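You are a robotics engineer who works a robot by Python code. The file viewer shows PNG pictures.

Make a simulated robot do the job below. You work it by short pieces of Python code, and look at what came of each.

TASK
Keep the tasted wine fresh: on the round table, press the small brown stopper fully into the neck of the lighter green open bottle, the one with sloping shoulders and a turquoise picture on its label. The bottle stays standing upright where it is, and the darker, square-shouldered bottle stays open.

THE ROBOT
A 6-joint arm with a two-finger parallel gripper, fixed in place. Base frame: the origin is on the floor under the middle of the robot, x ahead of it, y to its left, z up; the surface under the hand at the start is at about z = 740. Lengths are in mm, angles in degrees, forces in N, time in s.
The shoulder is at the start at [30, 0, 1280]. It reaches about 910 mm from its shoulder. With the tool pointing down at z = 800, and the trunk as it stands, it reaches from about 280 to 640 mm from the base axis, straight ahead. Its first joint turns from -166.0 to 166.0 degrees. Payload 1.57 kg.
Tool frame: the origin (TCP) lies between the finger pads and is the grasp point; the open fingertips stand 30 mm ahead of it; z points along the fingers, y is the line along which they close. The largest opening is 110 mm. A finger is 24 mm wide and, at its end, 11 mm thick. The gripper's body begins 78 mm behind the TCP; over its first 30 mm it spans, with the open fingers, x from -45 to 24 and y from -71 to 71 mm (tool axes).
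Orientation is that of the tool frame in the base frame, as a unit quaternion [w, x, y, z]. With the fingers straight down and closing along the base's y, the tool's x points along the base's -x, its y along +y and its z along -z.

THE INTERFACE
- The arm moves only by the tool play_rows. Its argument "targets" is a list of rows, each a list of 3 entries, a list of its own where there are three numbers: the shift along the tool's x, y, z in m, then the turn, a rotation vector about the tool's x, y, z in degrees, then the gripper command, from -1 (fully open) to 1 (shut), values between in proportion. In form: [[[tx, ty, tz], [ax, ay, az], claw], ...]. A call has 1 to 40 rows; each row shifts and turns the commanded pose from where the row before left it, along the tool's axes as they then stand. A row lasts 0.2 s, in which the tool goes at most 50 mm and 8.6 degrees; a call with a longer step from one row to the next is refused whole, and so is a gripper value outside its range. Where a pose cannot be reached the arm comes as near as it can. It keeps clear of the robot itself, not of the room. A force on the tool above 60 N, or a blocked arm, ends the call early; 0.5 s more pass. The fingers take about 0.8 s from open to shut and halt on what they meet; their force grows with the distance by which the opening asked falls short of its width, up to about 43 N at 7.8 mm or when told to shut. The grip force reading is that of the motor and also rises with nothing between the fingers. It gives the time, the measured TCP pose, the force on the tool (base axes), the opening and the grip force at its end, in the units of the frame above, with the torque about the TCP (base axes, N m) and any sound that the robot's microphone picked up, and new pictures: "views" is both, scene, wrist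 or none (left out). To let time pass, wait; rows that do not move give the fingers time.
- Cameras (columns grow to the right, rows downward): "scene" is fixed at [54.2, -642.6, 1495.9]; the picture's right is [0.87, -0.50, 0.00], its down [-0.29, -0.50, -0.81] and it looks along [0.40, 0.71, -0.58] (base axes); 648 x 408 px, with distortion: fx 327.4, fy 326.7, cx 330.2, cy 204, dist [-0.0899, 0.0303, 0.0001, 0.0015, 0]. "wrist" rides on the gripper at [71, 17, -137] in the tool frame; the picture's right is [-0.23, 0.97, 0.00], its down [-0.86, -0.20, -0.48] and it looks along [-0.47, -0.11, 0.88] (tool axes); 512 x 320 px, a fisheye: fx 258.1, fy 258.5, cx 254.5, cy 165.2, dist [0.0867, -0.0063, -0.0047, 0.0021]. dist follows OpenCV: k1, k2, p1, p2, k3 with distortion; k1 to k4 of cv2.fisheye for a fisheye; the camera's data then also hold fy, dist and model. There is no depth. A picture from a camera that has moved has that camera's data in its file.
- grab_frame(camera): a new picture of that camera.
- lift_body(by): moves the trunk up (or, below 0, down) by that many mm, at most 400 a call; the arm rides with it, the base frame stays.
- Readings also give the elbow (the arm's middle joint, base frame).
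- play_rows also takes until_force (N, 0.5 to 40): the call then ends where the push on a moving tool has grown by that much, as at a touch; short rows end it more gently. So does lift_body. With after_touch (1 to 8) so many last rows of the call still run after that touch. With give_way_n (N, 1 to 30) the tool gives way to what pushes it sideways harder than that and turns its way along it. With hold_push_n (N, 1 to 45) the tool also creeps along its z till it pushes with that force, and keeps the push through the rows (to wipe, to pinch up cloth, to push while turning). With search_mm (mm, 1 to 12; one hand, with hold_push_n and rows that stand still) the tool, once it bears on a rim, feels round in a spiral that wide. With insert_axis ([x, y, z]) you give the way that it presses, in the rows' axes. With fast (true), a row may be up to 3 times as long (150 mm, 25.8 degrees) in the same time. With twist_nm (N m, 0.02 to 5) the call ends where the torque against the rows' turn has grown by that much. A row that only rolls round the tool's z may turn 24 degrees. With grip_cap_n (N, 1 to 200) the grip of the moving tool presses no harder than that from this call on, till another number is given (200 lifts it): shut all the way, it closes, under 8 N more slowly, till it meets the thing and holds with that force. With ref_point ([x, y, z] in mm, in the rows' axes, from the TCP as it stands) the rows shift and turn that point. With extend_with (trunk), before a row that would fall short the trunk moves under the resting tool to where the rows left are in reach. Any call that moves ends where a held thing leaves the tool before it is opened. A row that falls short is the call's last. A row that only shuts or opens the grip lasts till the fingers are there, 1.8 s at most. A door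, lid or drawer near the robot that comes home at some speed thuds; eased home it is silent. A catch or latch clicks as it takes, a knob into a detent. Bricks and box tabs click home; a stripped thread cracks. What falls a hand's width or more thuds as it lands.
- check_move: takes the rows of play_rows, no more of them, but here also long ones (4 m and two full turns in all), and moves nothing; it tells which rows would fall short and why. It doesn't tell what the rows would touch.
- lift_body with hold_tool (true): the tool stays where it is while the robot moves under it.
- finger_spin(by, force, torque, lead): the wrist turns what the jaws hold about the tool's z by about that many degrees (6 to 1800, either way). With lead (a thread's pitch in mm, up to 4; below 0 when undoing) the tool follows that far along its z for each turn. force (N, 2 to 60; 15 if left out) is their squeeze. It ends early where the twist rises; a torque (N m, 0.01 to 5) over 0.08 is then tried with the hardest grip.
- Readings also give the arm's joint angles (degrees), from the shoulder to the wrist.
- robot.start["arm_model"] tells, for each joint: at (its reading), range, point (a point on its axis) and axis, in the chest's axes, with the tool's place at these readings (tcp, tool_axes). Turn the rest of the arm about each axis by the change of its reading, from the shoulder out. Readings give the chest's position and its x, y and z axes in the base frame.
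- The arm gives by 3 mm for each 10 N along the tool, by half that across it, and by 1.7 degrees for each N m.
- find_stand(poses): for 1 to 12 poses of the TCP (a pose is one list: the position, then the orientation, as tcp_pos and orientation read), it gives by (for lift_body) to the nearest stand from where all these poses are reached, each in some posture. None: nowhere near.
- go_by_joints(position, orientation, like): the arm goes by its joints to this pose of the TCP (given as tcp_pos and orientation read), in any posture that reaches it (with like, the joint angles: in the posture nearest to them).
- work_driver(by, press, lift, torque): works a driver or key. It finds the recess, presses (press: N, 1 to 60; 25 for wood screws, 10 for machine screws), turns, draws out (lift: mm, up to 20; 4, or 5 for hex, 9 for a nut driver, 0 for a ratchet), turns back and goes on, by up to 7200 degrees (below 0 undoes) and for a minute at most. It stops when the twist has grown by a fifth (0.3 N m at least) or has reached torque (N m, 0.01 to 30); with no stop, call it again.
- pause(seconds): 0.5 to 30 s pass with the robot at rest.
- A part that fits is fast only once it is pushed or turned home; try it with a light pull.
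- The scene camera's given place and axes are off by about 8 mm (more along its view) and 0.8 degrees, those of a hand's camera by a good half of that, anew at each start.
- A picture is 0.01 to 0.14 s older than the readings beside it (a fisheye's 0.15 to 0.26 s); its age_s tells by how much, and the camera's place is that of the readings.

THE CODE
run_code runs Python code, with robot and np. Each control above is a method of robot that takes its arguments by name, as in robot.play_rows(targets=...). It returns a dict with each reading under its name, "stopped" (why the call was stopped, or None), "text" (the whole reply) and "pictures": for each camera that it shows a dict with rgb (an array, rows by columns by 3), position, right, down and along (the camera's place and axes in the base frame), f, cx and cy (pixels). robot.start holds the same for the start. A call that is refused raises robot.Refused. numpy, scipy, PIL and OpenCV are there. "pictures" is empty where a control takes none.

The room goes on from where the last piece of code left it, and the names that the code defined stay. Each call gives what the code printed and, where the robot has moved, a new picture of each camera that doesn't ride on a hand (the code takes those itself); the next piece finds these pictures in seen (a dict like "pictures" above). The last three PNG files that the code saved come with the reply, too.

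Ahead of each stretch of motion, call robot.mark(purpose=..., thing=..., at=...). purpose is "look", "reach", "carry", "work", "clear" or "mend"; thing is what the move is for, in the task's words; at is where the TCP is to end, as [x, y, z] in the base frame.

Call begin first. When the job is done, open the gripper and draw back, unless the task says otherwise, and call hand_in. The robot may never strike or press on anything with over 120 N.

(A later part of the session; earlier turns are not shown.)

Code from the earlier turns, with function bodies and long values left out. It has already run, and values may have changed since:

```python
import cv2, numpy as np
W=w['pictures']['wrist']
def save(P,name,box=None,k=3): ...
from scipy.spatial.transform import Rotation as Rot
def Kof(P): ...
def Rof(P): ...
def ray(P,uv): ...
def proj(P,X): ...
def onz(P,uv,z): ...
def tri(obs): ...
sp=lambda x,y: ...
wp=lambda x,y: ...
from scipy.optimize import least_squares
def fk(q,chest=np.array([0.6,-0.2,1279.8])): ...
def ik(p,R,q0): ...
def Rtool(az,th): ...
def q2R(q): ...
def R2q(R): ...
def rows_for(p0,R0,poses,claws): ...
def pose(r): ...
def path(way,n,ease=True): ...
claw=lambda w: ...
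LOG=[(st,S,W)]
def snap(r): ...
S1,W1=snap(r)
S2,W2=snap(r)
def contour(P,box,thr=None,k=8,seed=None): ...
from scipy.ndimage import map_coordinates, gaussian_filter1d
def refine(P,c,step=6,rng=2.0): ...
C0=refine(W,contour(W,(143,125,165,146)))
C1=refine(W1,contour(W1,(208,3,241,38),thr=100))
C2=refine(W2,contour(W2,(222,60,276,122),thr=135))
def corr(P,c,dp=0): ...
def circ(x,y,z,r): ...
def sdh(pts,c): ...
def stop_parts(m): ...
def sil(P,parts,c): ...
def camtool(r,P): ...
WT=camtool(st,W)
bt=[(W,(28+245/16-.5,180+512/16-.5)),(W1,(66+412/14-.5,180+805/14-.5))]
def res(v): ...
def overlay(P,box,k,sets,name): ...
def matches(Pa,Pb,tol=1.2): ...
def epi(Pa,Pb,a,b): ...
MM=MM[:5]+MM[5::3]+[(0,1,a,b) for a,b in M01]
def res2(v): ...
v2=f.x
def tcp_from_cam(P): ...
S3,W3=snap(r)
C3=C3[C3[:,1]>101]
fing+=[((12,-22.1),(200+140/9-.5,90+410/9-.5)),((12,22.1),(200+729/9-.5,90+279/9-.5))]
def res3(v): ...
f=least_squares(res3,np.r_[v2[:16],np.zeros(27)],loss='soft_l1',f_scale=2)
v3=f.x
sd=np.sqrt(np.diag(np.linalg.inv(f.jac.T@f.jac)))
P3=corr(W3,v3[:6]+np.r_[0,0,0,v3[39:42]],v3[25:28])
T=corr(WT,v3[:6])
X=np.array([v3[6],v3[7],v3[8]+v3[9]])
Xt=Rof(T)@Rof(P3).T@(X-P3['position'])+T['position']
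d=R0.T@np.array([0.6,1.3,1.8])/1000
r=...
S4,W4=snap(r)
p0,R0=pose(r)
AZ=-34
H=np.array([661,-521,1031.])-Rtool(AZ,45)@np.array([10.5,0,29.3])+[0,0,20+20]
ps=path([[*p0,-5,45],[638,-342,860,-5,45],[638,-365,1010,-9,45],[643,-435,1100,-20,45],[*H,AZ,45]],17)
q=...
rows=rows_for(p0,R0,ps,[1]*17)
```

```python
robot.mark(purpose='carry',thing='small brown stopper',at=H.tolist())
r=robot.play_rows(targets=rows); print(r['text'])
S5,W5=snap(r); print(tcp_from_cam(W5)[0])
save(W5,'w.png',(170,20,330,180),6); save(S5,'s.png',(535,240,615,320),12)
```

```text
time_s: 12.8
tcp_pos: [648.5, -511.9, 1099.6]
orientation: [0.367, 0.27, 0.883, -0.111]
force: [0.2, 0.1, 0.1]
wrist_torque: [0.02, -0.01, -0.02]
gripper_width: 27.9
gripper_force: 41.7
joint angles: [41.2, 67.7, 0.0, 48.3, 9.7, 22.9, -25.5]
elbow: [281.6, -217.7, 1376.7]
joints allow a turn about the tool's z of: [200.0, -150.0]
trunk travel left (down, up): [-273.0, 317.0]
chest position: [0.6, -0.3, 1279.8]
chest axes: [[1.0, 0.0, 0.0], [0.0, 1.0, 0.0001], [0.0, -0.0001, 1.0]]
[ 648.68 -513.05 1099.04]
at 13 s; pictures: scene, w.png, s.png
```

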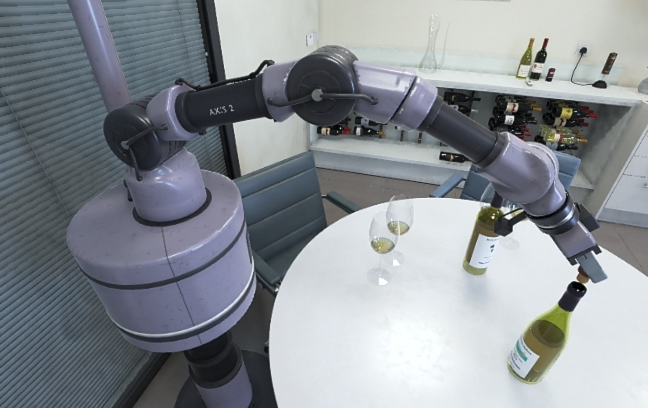

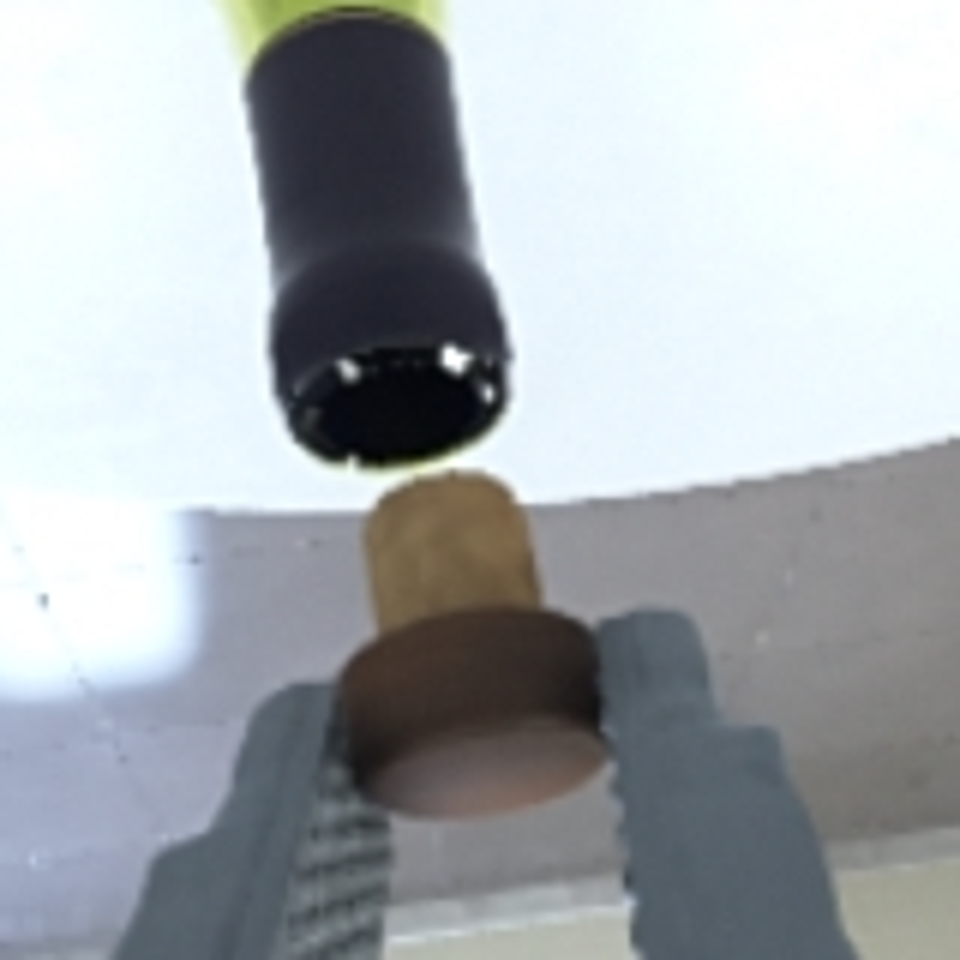

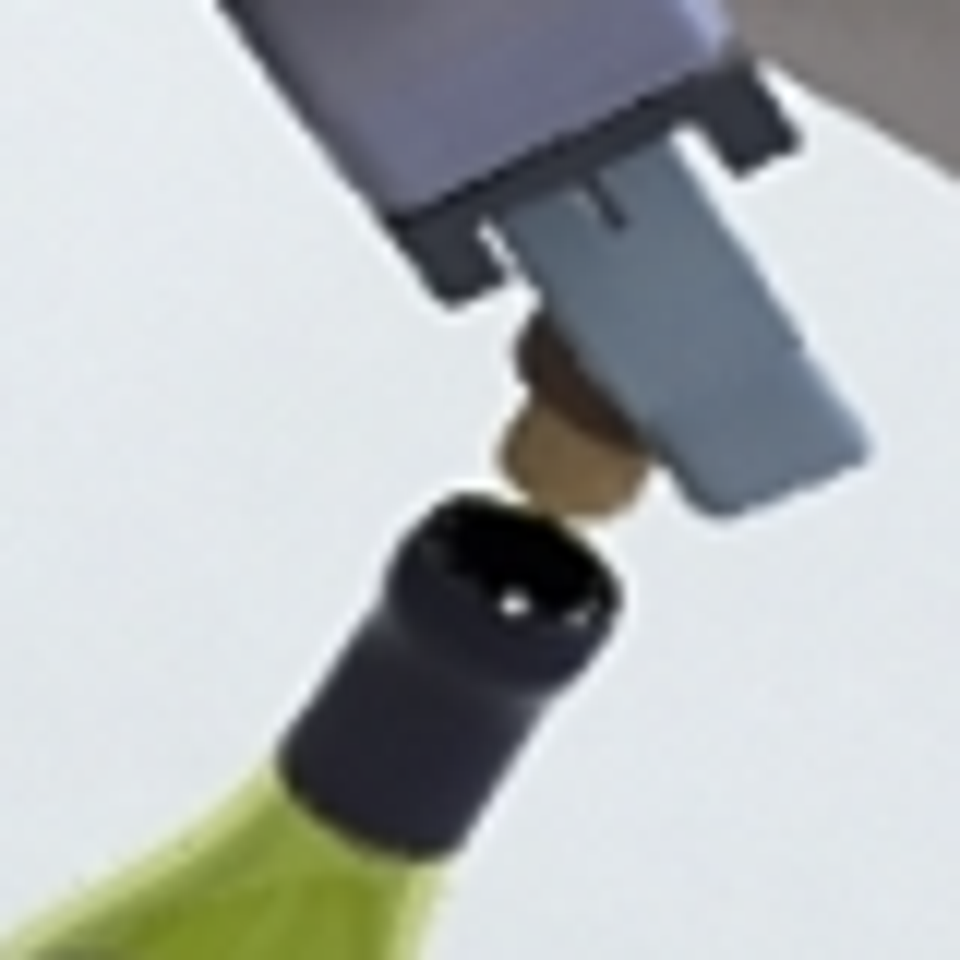

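```python
def avg(cam,n=6):
    Ps=[robot.grab_frame(camera=cam)['pictures'][cam] for _ in range(n)]
    Q=dict(Ps[-1]);Q['rgb']=np.mean([np.asarray(p['rgb'],float) for p in Ps],0);return Q
S5=avg('scene');W5=avg('wrist')
def edge(P,poly,org,k,rng=1.5,sp_=1.0):
    poly=np.array(poly,float)/k-.5+org;out=[];g=np.asarray(P['rgb'],float);s=np.linspace(-rng-1,rng+1,51)
    for a,b in zip(poly[:-1],poly[1:]):
        L=np.linalg.norm(b-a);t=(b-a)/L;n=np.array([t[1],-t[0]])
        for u in np.arange(0,L,sp_):
            q=a+u*t+s[:,None]*n
            d=sum(gaussian_filter1d(map_coordinates(g[:,:,c][int(a[1])-40:int(a[1])+60 if 0 else None][:0] if 0 else g[:,:,c],[q[:,1],q[:,0]],order=1),5,order=1)**2 for c in range(3))
            d[np.abs(s)>rng]=0;out.append(q[np.argmax(d)])
    return np.array(out)
ow=(170,20);os_=(535,240)
Nw=np.vstack([edge(W5,p,ow,6) for p in ([(248,100),(272,280),(271,320),(277,390),(292,435)],[(451,70),(480,250),(502,305),(512,370),(508,410)],[(305,452),(340,469),(390,472),(440,462),(490,435)])])
Pw=np.vstack([edge(W5,p,ow,6) for p in ([(377,625),(365,530),(380,495),(420,474),(470,472),(510,487),(527,515),(543,600)],[(368,645),(345,665)],[(555,612),(590,626)],[(398,815),(450,820),(520,810),(580,785),(602,768)])])
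Ns=np.vstack([edge(S5,p,os_,12,1.2,.7) for p in ([(288,735),(378,605),(392,565),(420,520),(445,499)],[(468,830),(545,705),(590,665),(617,622),(618,585)],[(465,492),(495,497)],[(585,535),(610,565)])])
Ps_=np.vstack([edge(S5,p,os_,12,1.2,.7) for p in ([(524,408),(502,442),(503,470),(520,492)],[(648,470),(636,502),(605,520)],[(535,322),(518,350),(522,378)])])
def neck_parts(n):
    x,y,z,r1,r2,r3,r4,h1,h2=n
    return [np.r_[circ(x,y,z-60,r1),circ(x,y,z-10,r2)],np.r_[circ(x,y,z-h2-4,r2),circ(x,y,z-h2,r3),circ(x,y,z-h1,r3),circ(x,y,z,r4)]]
def stop_tilt(X,t,dims):
    R=Rot.from_rotvec(np.radians([t[0],t[1],0])).as_matrix()
    return [a@R.T+X for a in stop_parts([0,0,0,*dims])]
DIM=v3[9:13];CW=v3[:6]
def res5(v):
    n=v[:9];X=v[9:12];t=v[12:14];cs=v[14:20];eb=v[20:22]
    Pw_=corr(W5,CW);Sc=corr(S5,cs);np_=neck_parts(n);sp_=stop_tilt(X,t,DIM+[0,v[22],0,0])
    o=[(sil(Pw_,np_,Nw)-eb[0])/.3*np.sqrt(20/len(Nw)),(sil(Pw_,sp_,Pw)-eb[0])/.3*np.sqrt(20/len(Pw)),(sil(Sc,np_,Ns)-eb[1])/.25*np.sqrt(15/len(Ns)),(sil(Sc,sp_,Ps_)-eb[1])/.25*np.sqrt(8/len(Ps_))]
    p,R=tcp_from_cam(W5)
    o+=[cs[:3]/6,cs[3:]/1,eb/.25,t/1.5,[v[22]/.2,(n[7]-3)/1,(n[8]-14)/2],(X-(p+R@[10.5,0,29.3]-[0,0,20.1]))/2]
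    return np.concatenate(o)
f=least_squares(res5,np.r_[659,-523,1030,13.5,13,14.5,13,3,14,660,-520,1050,0,0,np.zeros(3),1,-1,0,0,0,0],loss='soft_l1',f_scale=1);v5=f.x
Cv=np.linalg.inv(f.jac.T@f.jac);print(v5,f.cost)
D=np.zeros((3,len(v5)));D[:,:3]=np.eye(3);D[:,9:12]=-np.eye(3);Rz=Rot.from_euler('z',AZ,degrees=True).as_matrix()
print('mouth - plug',D@v5,'fwd/left/up',Rz.T@D@v5,np.sqrt(np.diag(Rz.T@D@Cv@D.T@Rz)),'tilt',v5[12:14],np.sqrt(np.diag(Cv))[12:14])
al=np.vstack(neck_parts(v5[:9])+stop_tilt(v5[9:12],v5[12:14],DIM))
overlay(W5,(190,20,300,165),7,[(np.r_[Nw,Pw],(255,0,0)),(proj(corr(W5,CW),al),(0,255,0))],'w.png')
overlay(S5,(550,255,610,315),16,[(np.r_[Ns,Ps_],(255,0,0)),(proj(corr(S5,v5[14:20]),al),(0,255,0))],'s.png')
overlay(W1,(66,180,126,250),12,[(proj(corr(W1,CW),np.vstack(neck_parts(v5[:9]))),(0,255,0))],'w2.png')
```

```text
[ 656.04 -522.1  1037.53   13.98   12.75   14.21   13.27    4.2    13.29
  658.3  -519.9  1052.64   -0.44   -0.18    0.02   -1.66    2.71    0.69
   -0.39   -0.78    0.16    0.07   -0.03] 20.16281643041171
mouth - plug [ -2.26  -2.2  -15.11] fwd/left/up [ -0.64  -3.08 -15.11] [0.48 0.13 0.53] tilt [-0.44 -0.18] [0.58 0.65]
at 13 s; pictures: w.png, s.png, w2.png
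```

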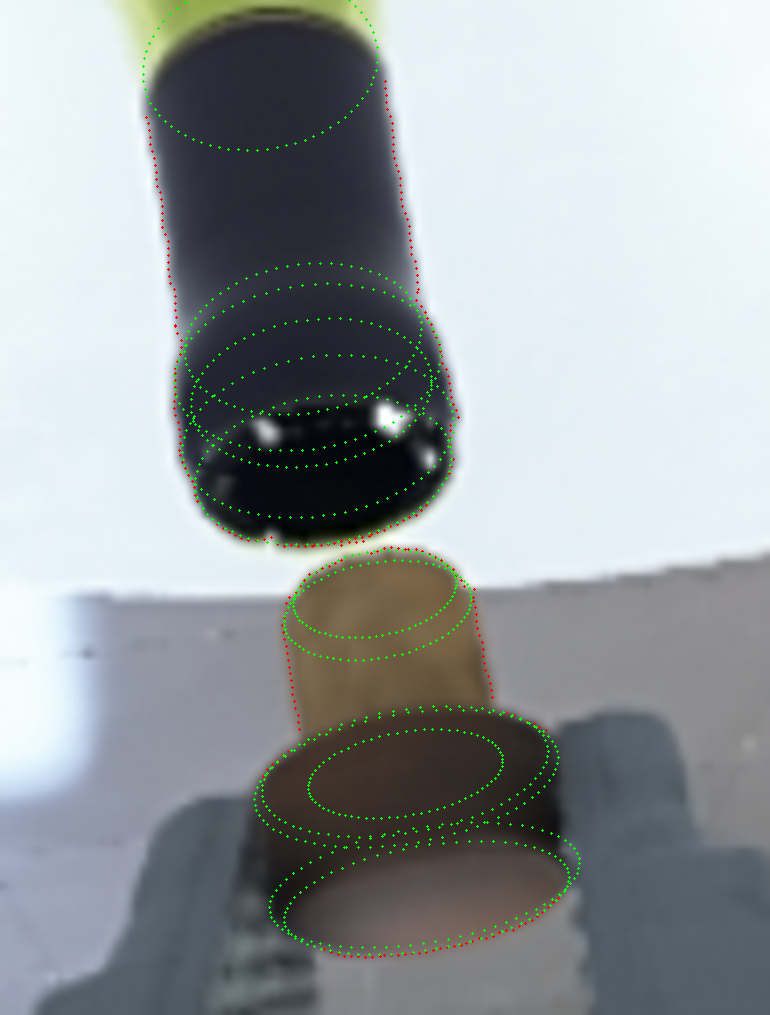

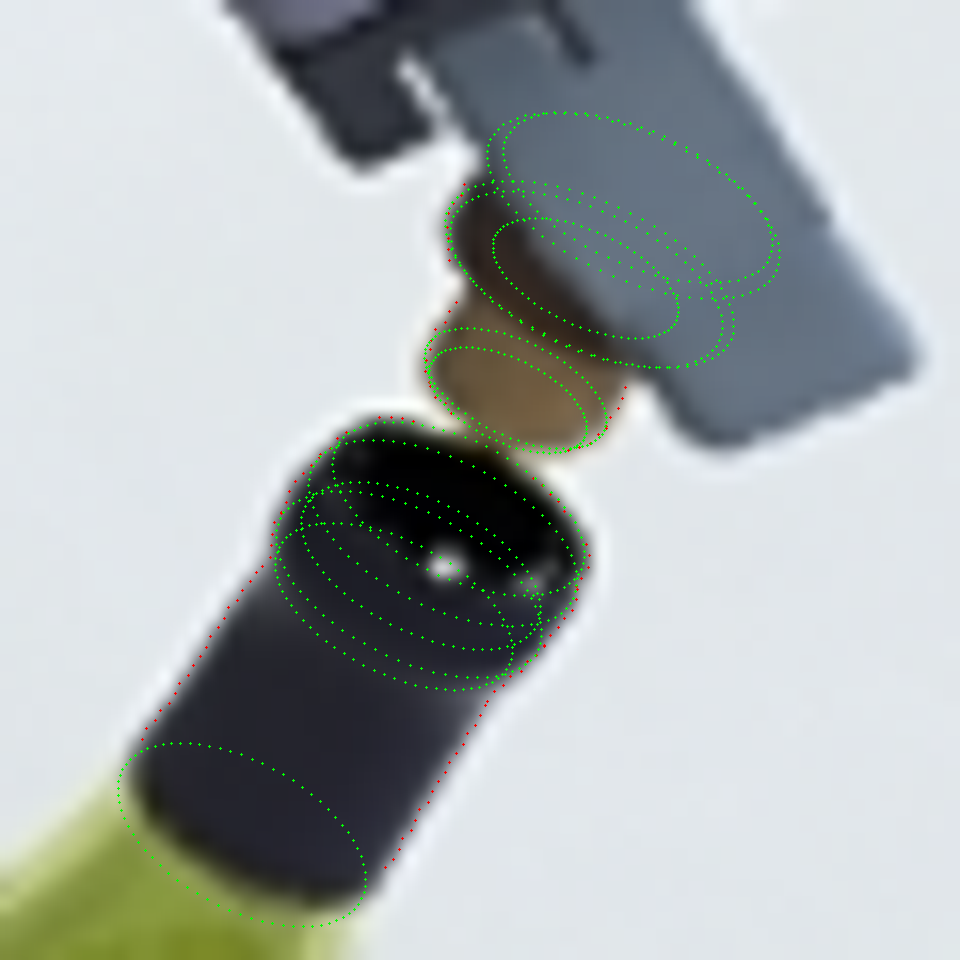

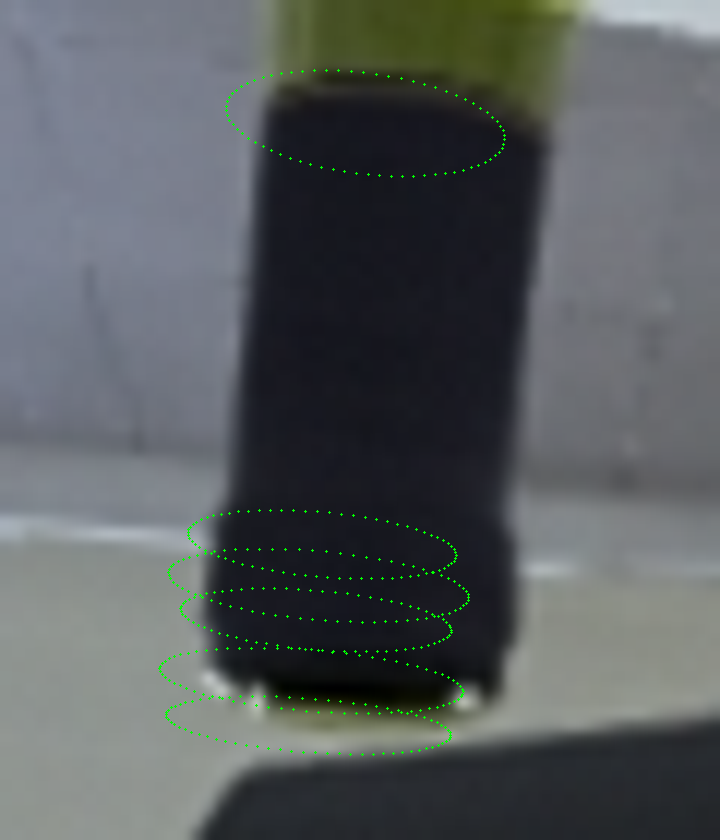

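```python
p0,R0=pose(r)
d=np.array([-2.26,-2.2,-11.5])
rows=[[(R0.T@(d*k)/1000).tolist(),[0,0,0],1] for k in (.3,.4,.3)]
robot.mark(purpose='carry',thing='small brown stopper',at=(p0+d).tolist())
r=robot.play_rows(targets=rows,until_force=4); print(r['text'])
S6,W6=snap(r);S6=avg('scene');W6=avg('wrist'); print(tcp_from_cam(W6)[0],tcp_from_cam(W6)[0]-tcp_from_cam(W5)[0])
save(W6,'w.png',(170,20,330,180),6); save(S6,'s.png',(535,240,615,320),12)
```

```text
time_s: 13.8
tcp_pos: [646.6, -513.2, 1090.4]
orientation: [0.367, 0.269, 0.884, -0.11]
force: [0.5, 0.1, 0.5]
wrist_torque: [-0.02, 0.0, 0.01]
gripper_width: 27.9
gripper_force: 42.2
joint angles: [41.4, 68.7, 0.0, 48.1, 11.0, 22.1, -26.5]
elbow: [280.6, -219.0, 1370.2]
joints allow a turn about the tool's z of: [200.0, -140.0]
trunk travel left (down, up): [-273.0, 317.0]
chest position: [0.7, -0.2, 1279.8]
chest axes: [[1.0, 0.0, -0.0001], [0.0, 1.0, 0.0], [0.0001, 0.0, 1.0]]
[ 648.56 -514.12 1087.56] [ -0.12  -1.07 -11.48]
at 14 s; pictures: scene, w.png, s.png
```

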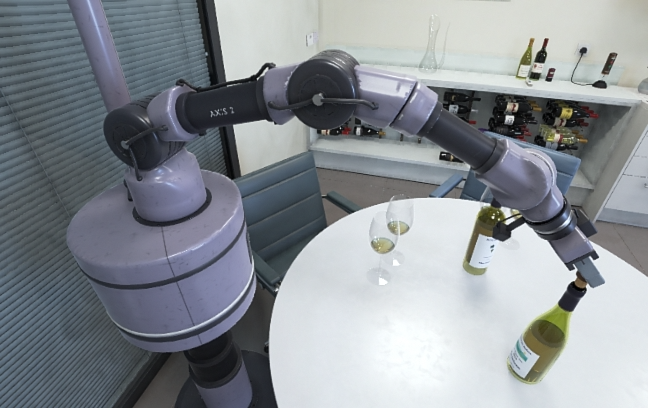

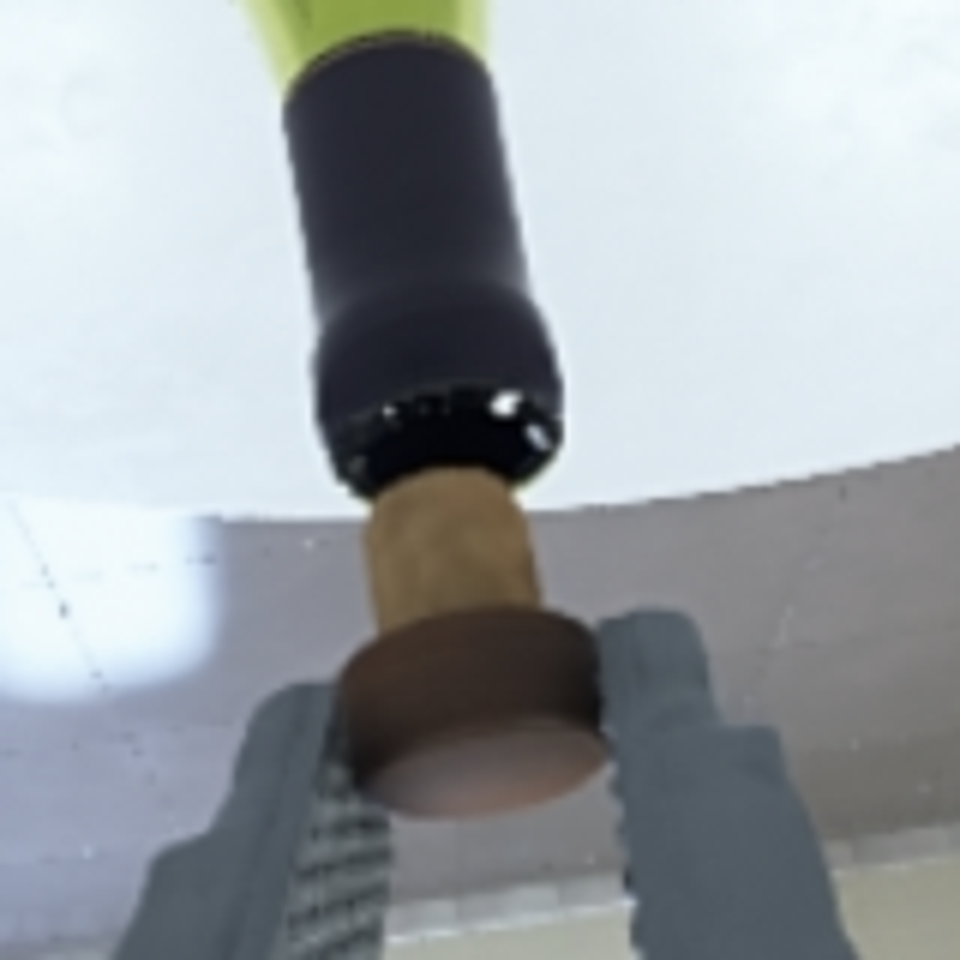

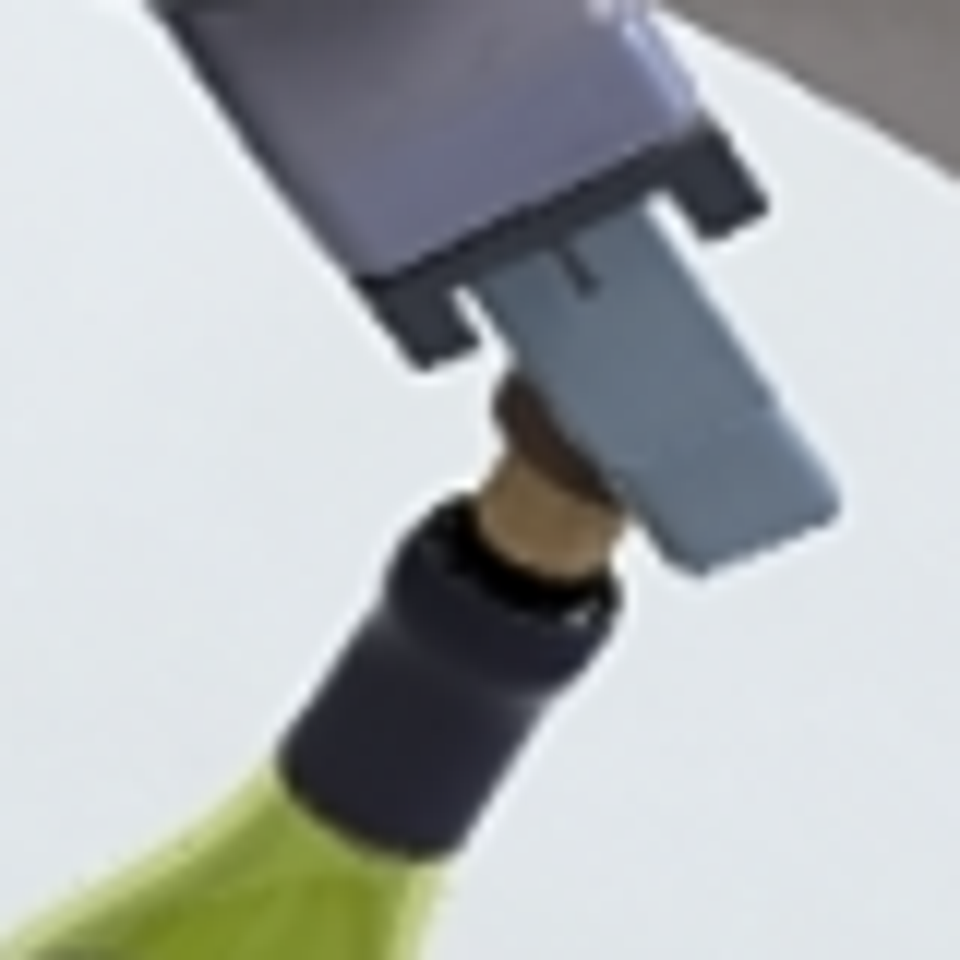

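```python
Nw6=np.vstack([edge(W6,p,ow,6) for p in ([(287,130),(314,310),(313,360),(320,430),(338,475)],[(495,95),(527,285),(552,345),(563,410),(560,450)],[(348,487),(362,497)],[(530,485),(548,470)])])
Ps6=np.vstack([edge(S6,p,os_,12,1.2,.7) for p in ([(500,465),(484,490)],[(478,515),(488,545),(525,570),(570,581),(600,572)],[(614,555),(625,530)],[(510,382),(494,410),(498,438)])])
def res6(v):
    d=v[:3];dr=v[3:6]
    Pw_=corr(W5,CW);R=Rot.from_rotvec(np.radians(dr)).as_matrix();X=v5[9:12]
    Q=dict(Pw_);Q['position']=X+d+R@(Pw_['position']-X)
    for k in('right','down','along'):Q[k]=R@Pw_[k]
    return np.r_[(sil(Q,neck_parts(v5[:9]),Nw6)-v5[20])/.3*np.sqrt(20/len(Nw6)),(sil(corr(S5,v5[14:20]),stop_tilt(X+d,v5[12:14],DIM),Ps6)-v5[21])/.25*np.sqrt(8/len(Ps6)),dr/.2]
f=least_squares(res6,[-2,-2,-10,0,0,0],loss='soft_l1');print(f.x,f.cost)
rem=v5[:3]-v5[9:12]-f.x[:3];print(rem,Rz.T@rem,np.sqrt(np.diag(np.linalg.inv(f.jac.T@f.jac))))
def shift(Pa,Pb,box,init=(0,0)):
    a=np.asarray(Pa['rgb'],np.float32).mean(2)[box[1]:box[3],box[0]:box[2]];b=np.asarray(Pb['rgb'],np.float32).mean(2)
    M=np.float32([[1,0,box[0]+init[0]],[0,1,box[1]+init[1]]]);_,M=cv2.findTransformECC(a,b,M,cv2.MOTION_TRANSLATION,(3,100,1e-6),None,3);return M[:,2]-box[:2]
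ds=shift(S5,S6,(590,262,612,287),(-2,5));dw=shift(W5,W6,(212,62,260,86),(8,7));print(ds,dw)
Sc=corr(S5,v5[14:20]);Pw_=corr(W5,CW);F=v5[9:12]+[0,-20,30];Bm=v5[:3]+[-8,5,-4]
g=least_squares(lambda d:np.r_[(proj(Sc,F+d)-proj(Sc,F))[0]-ds,((proj(Pw_,Bm-d)-proj(Pw_,Bm))[0]-dw)*.5],[0,0,-10]);print(g.x,g.fun,Rz.T@(v5[:3]-v5[9:12]-g.x))
```

```text
[-4.45 -2.83 -7.43 -0.2  -0.25 -0.02] 32.581553056126054
[ 2.19  0.64 -7.68] [ 1.46  1.75 -7.68] [0.27 0.19 0.3  0.26 0.31 0.2 ]
[-2.28  4.62] [8.11 6.99]
[-5.16 -2.06 -5.98] [ 0.38 -0.44  0.19  0.44] [ 2.48  1.51 -9.13]
at 14 s; pictures: none, as the robot has not moved
```

```python
S7=avg('scene');W7=avg('wrist');print(W7['age_s'],tcp_from_cam(W7)[0])
print(shift(S6,S7,(588,267,610,292)),shift(W6,W7,(220,68,268,92)))
print('bg',shift(W5,W7,(20,100,200,180)),shift(W5,W7,(320,60,480,160)))
print(fk(LOG[-1][0]['joint angles'])[0]-fk(LOG[-2][0]['joint angles'])[0])
d=np.array([-2.26,-2.2,-11.5]);print((proj(Sc,F+d)-proj(Sc,F))[0],(proj(Pw_,Bm-d)-proj(Pw_,Bm))[0])
save(W7,'w.png',None,2.5);save(W5,'w2.png',None,2.5)
```

```text
0.233 [ 648.56 -514.12 1087.56]
[ 0.01 -0.03] [ 0.01 -0.02]
bg [ 1.52 -0.13] [ 3.61 -0.06]
[ -1.34  -1.59 -10.05]
[-2.49  5.76] [ 6.68 13.  ]
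at 14 s; pictures: w.png, w2.png
```

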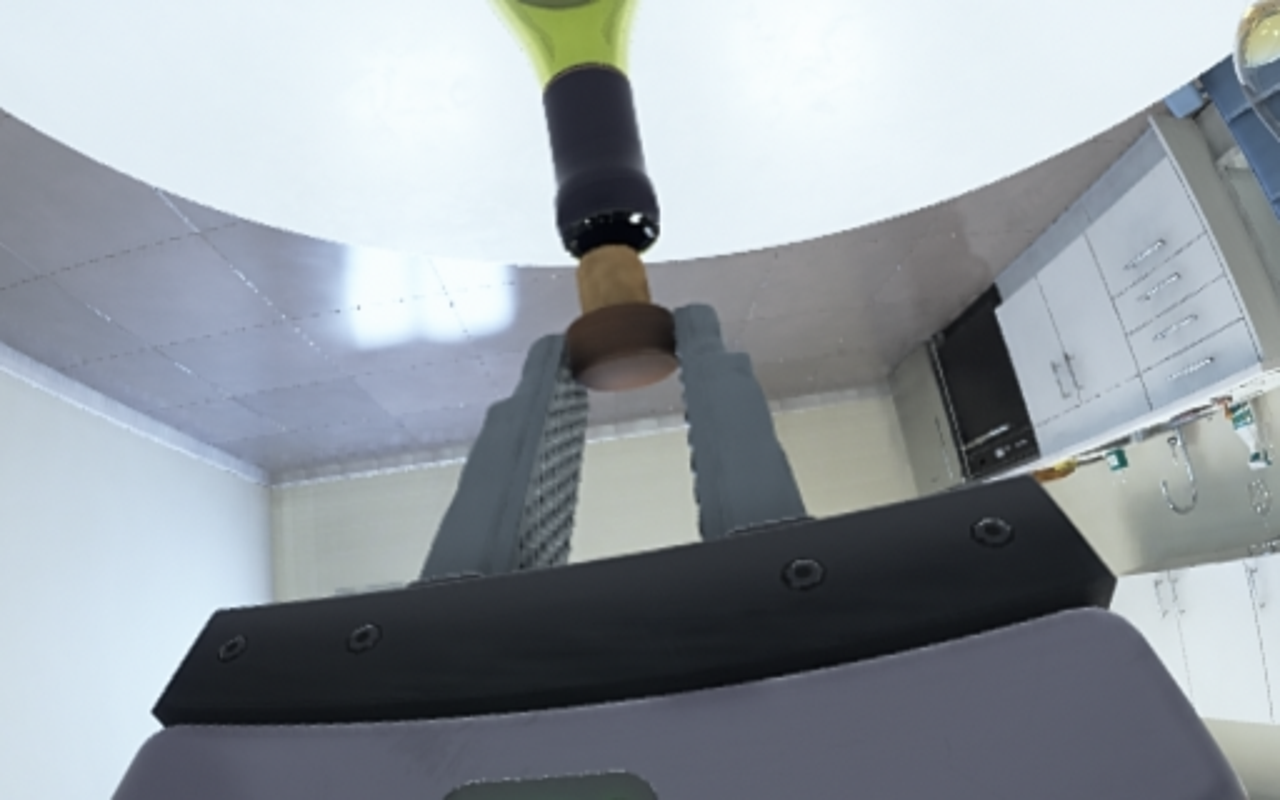

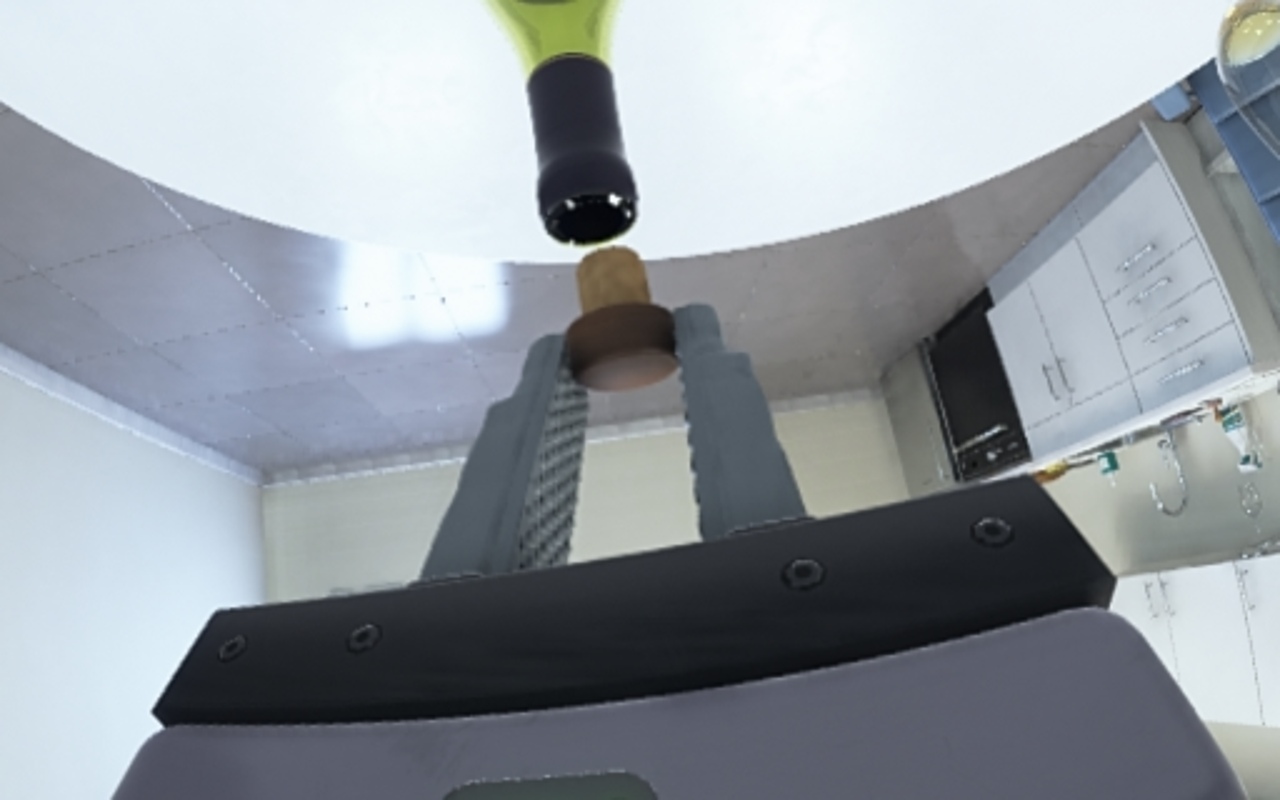

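```python
r=robot.pause(seconds=0.5);print(r['text'])
S7=avg('scene');W7=avg('wrist');print(W7['age_s'],tcp_from_cam(W7)[0])
print(shift(S6,S7,(588,267,610,292)),shift(W6,W7,(220,68,268,92),(0,2)))
print('bg',shift(W5,W7,(320,60,480,160)))
save(W7,'w.png',(170,20,330,180),6); save(S7,'s.png',(535,240,615,320),12)
```

```text
time_s: 14.3
tcp_pos: [646.5, -513.3, 1090.4]
orientation: [0.367, 0.269, 0.884, -0.111]
force: [0.4, -0.1, 0.1]
mean force: [0.28, 0.22, -0.03]
wrist_torque: [0.0, 0.0, 0.01]
gripper_width: 27.9
gripper_force: 42.2
joint angles: [41.4, 68.7, 0.0, 48.1, 11.1, 22.1, -26.6]
elbow: [280.6, -219.0, 1370.2]
trunk travel left (down, up): [-273.0, 317.0]
chest position: [0.6, -0.2, 1279.8]
chest axes: [[1.0, 0.0, 0.0], [0.0, 1.0, 0.0], [0.0, 0.0, 1.0]]
0.241 [ 648.37 -514.21 1087.54]
[-0.04  0.09] [0.45 1.33]
bg [3.7  0.19]
at 14 s; pictures: scene, w.png, s.png
```

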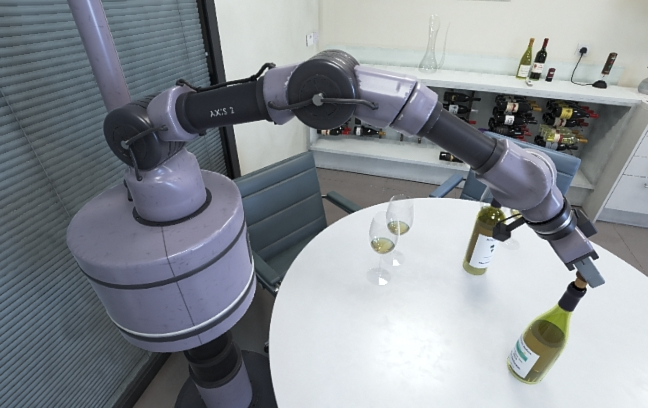

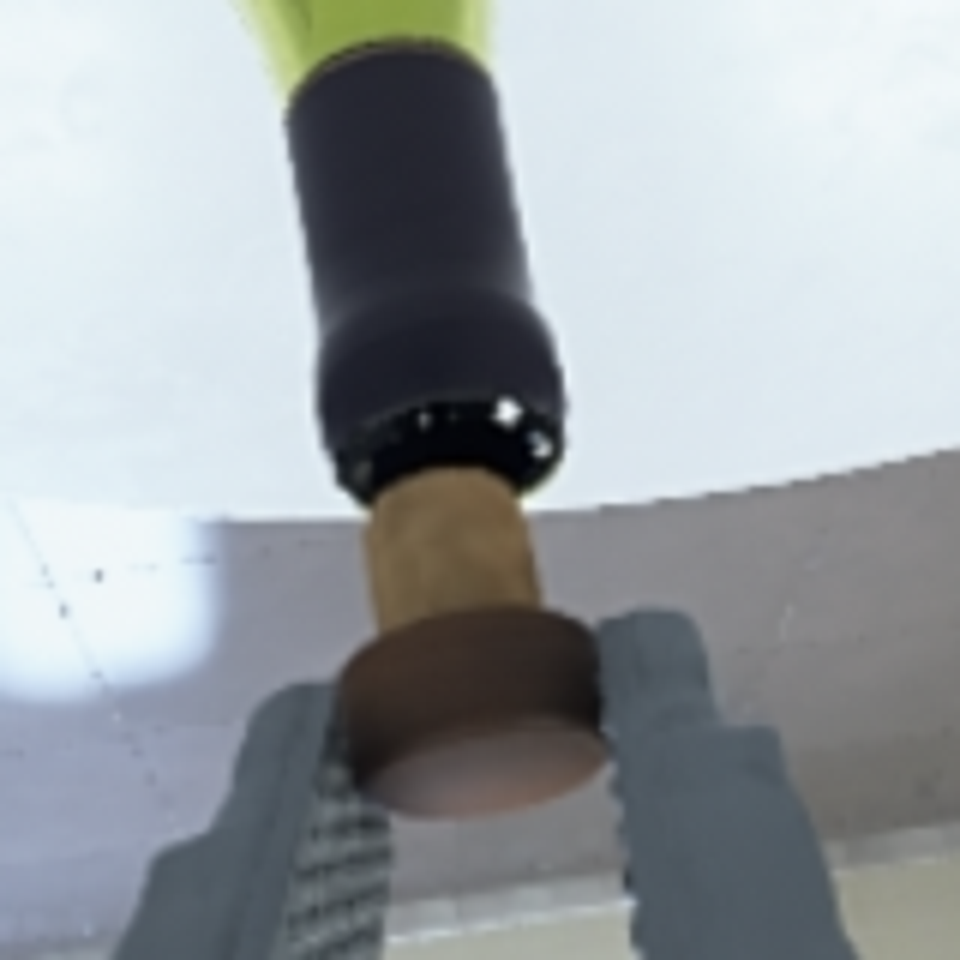

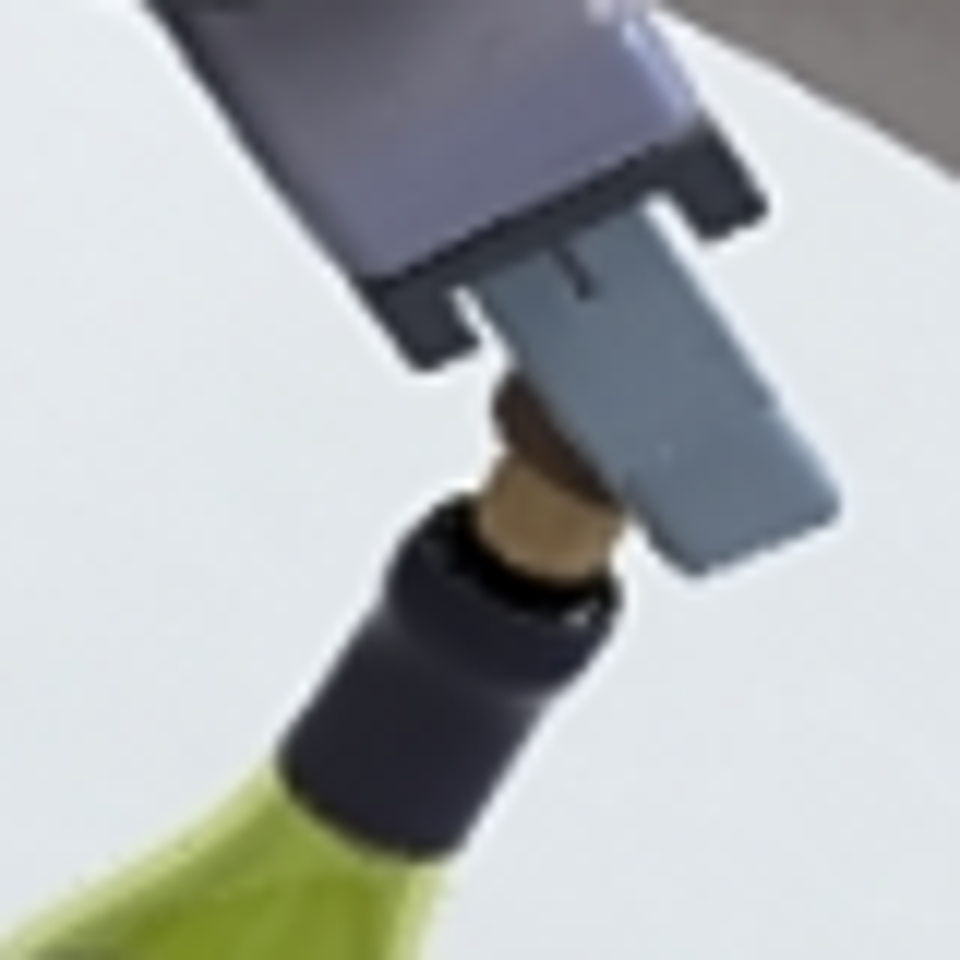

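```python
sh=np.array([3,8])
Nw7=np.vstack([edge(W7,np.array(p)+sh,ow,6) for p in ([(287,130),(314,310),(313,360),(320,430),(338,475)],[(495,95),(527,285),(552,345),(563,410),(560,450)],[(348,487),(358,494)],[(530,485),(548,470)])])
Ns7=Ns
dS=shift(S5,S7,(575,263,608,280),(-2,5));print(dS,shift(S5,S7,(590,262,612,287),(-2,5)))
Ps7=Ps_+shift(S5,S7,(590,262,612,287),(-2,5))*0.96
def res7(v):
    n=v[:9];X=v[9:12];t=v[12:14];cs=v[14:20];eb=v[20:22]
    Pw_=corr(W7,CW);Sc=corr(S7,cs);np_=neck_parts(n);sp_=stop_tilt(X,t,DIM+[0,v[22],0,0])
    o=[(sil(Pw_,np_,Nw7)-eb[0])/.3*np.sqrt(20/len(Nw7)),(sil(Pw_,sp_,Pw)-eb[0])/.3*np.sqrt(20/len(Pw)),(sil(Sc,np_,Ns7)-eb[1])/.25*np.sqrt(15/len(Ns7)),(sil(Sc,sp_,Ps7)-eb[1])/.25*np.sqrt(8/len(Ps7))]
    p,R=tcp_from_cam(W7)
    o+=[cs[:3]/6,cs[3:]/1,eb/.25,t/1.5,[v[22]/.2,(n[7]-v5[7])/.5,(n[8]-v5[8])/.5,(n[5]-n[6]-v5[5]+v5[6])/.2],(X-(p+R@[10.5,0,29.3]-[0,0,20.1]))/2]
    return np.concatenate(o)
x0=v5.copy();x0[11]-=10
f=least_squares(res7,x0,loss='soft_l1');v7=f.x
Cv=np.linalg.inv(f.jac.T@f.jac);print(v7,f.cost)
print('mouth - plug',D@v7,'fwd/left/up',Rz.T@D@v7,np.sqrt(np.diag(Rz.T@D@Cv@D.T@Rz)),'tilt',v7[12:14])
al=np.vstack(neck_parts(v7[:9])+stop_tilt(v7[9:12],v7[12:14],DIM))
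overlay(W7,(190,20,300,165),7,[(np.r_[Nw7,Pw],(255,0,0)),(proj(corr(W7,CW),al),(0,255,0))],'w.png')
overlay(S7,(550,255,610,315),16,[(np.r_[Ns7,Ps7],(255,0,0)),(proj(corr(S7,v7[14:20]),al),(0,255,0))],'s.png')
```

```text
[-2.09  4.43] [-2.34  4.7 ]
[ 661.15 -520.92 1032.82   14.36   13.2    14.7    13.76    4.49   13.37
  657.85 -520.89 1041.2    -0.43   -0.15   -0.83   -3.76   -0.09    0.75
   -0.44   -0.5     0.16   -0.     -0.01] 18.327929508421068
mouth - plug [ 3.3  -0.03 -8.38] fwd/left/up [ 2.75  1.82 -8.38] [0.43 0.12 0.5 ] tilt [-0.43 -0.15]
at 14 s; pictures: w.png, s.png
```

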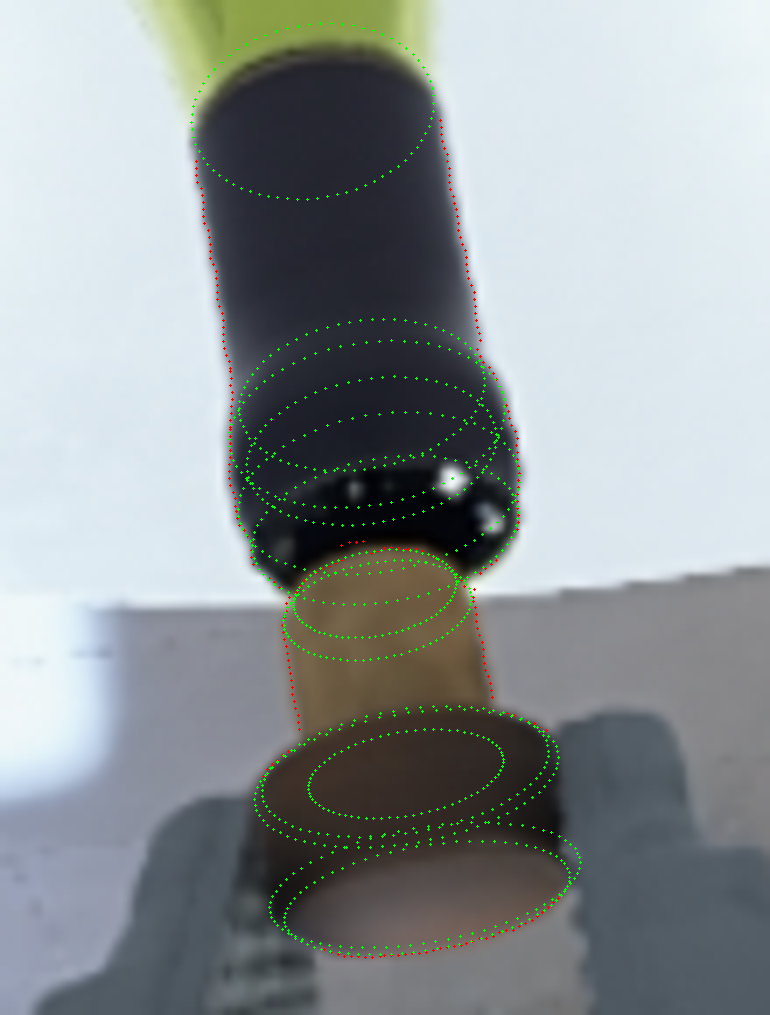

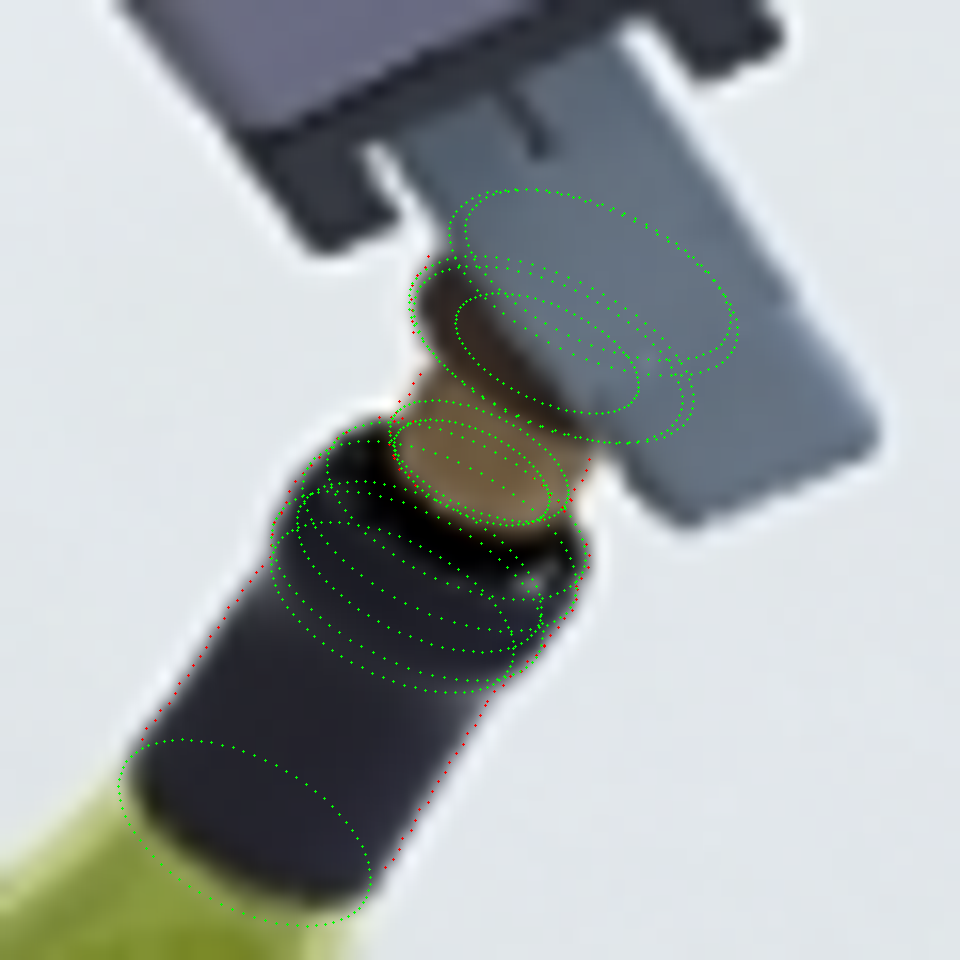

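```python
p0,R0=pose(r)
steps=[[1.6,0,-2.2],[1.6,0,-2.2]]+[[0,0,-1.6]]*7
rows=[[(R0.T@np.array(d)/1000).tolist(),[0,0,0],1] for d in steps]
robot.mark(purpose='work',thing='small brown stopper',at=(p0+np.sum(steps,0)).tolist())
r=robot.play_rows(targets=rows+[[[0,0,0],[0,0,0],1]]*2,until_force=6); print(r['text'])
S8,W8=snap(r);print(tcp_from_cam(W8)[0])
save(W8,'w.png',(170,20,330,180),6); save(S8,'s.png',(535,240,615,320),12)
```

```text
time_s: 16.7
tcp_pos: [650.1, -513.4, 1073.9]
orientation: [0.367, 0.269, 0.884, -0.111]
force: [-0.3, -0.3, -0.1]
mean force: [-0.95, -0.01, 0.3]
wrist_torque: [0.02, 0.0, 0.0]
gripper_width: 27.9
gripper_force: 42.2
joint angles: [41.2, 70.9, 0.0, 46.4, 11.1, 21.5, -26.2]
elbow: [283.5, -222.1, 1357.1]
joints allow a turn about the tool's z of: [200.0, -150.0]
trunk travel left (down, up): [-273.0, 317.0]
chest position: [0.5, -0.2, 1279.8]
chest axes: [[1.0, 0.0, 0.0001], [0.0, 1.0, 0.0], [-0.0001, 0.0, 1.0]]
[ 651.38 -514.82 1074.5 ]
at 17 s; pictures: scene, w.png, s.png
```

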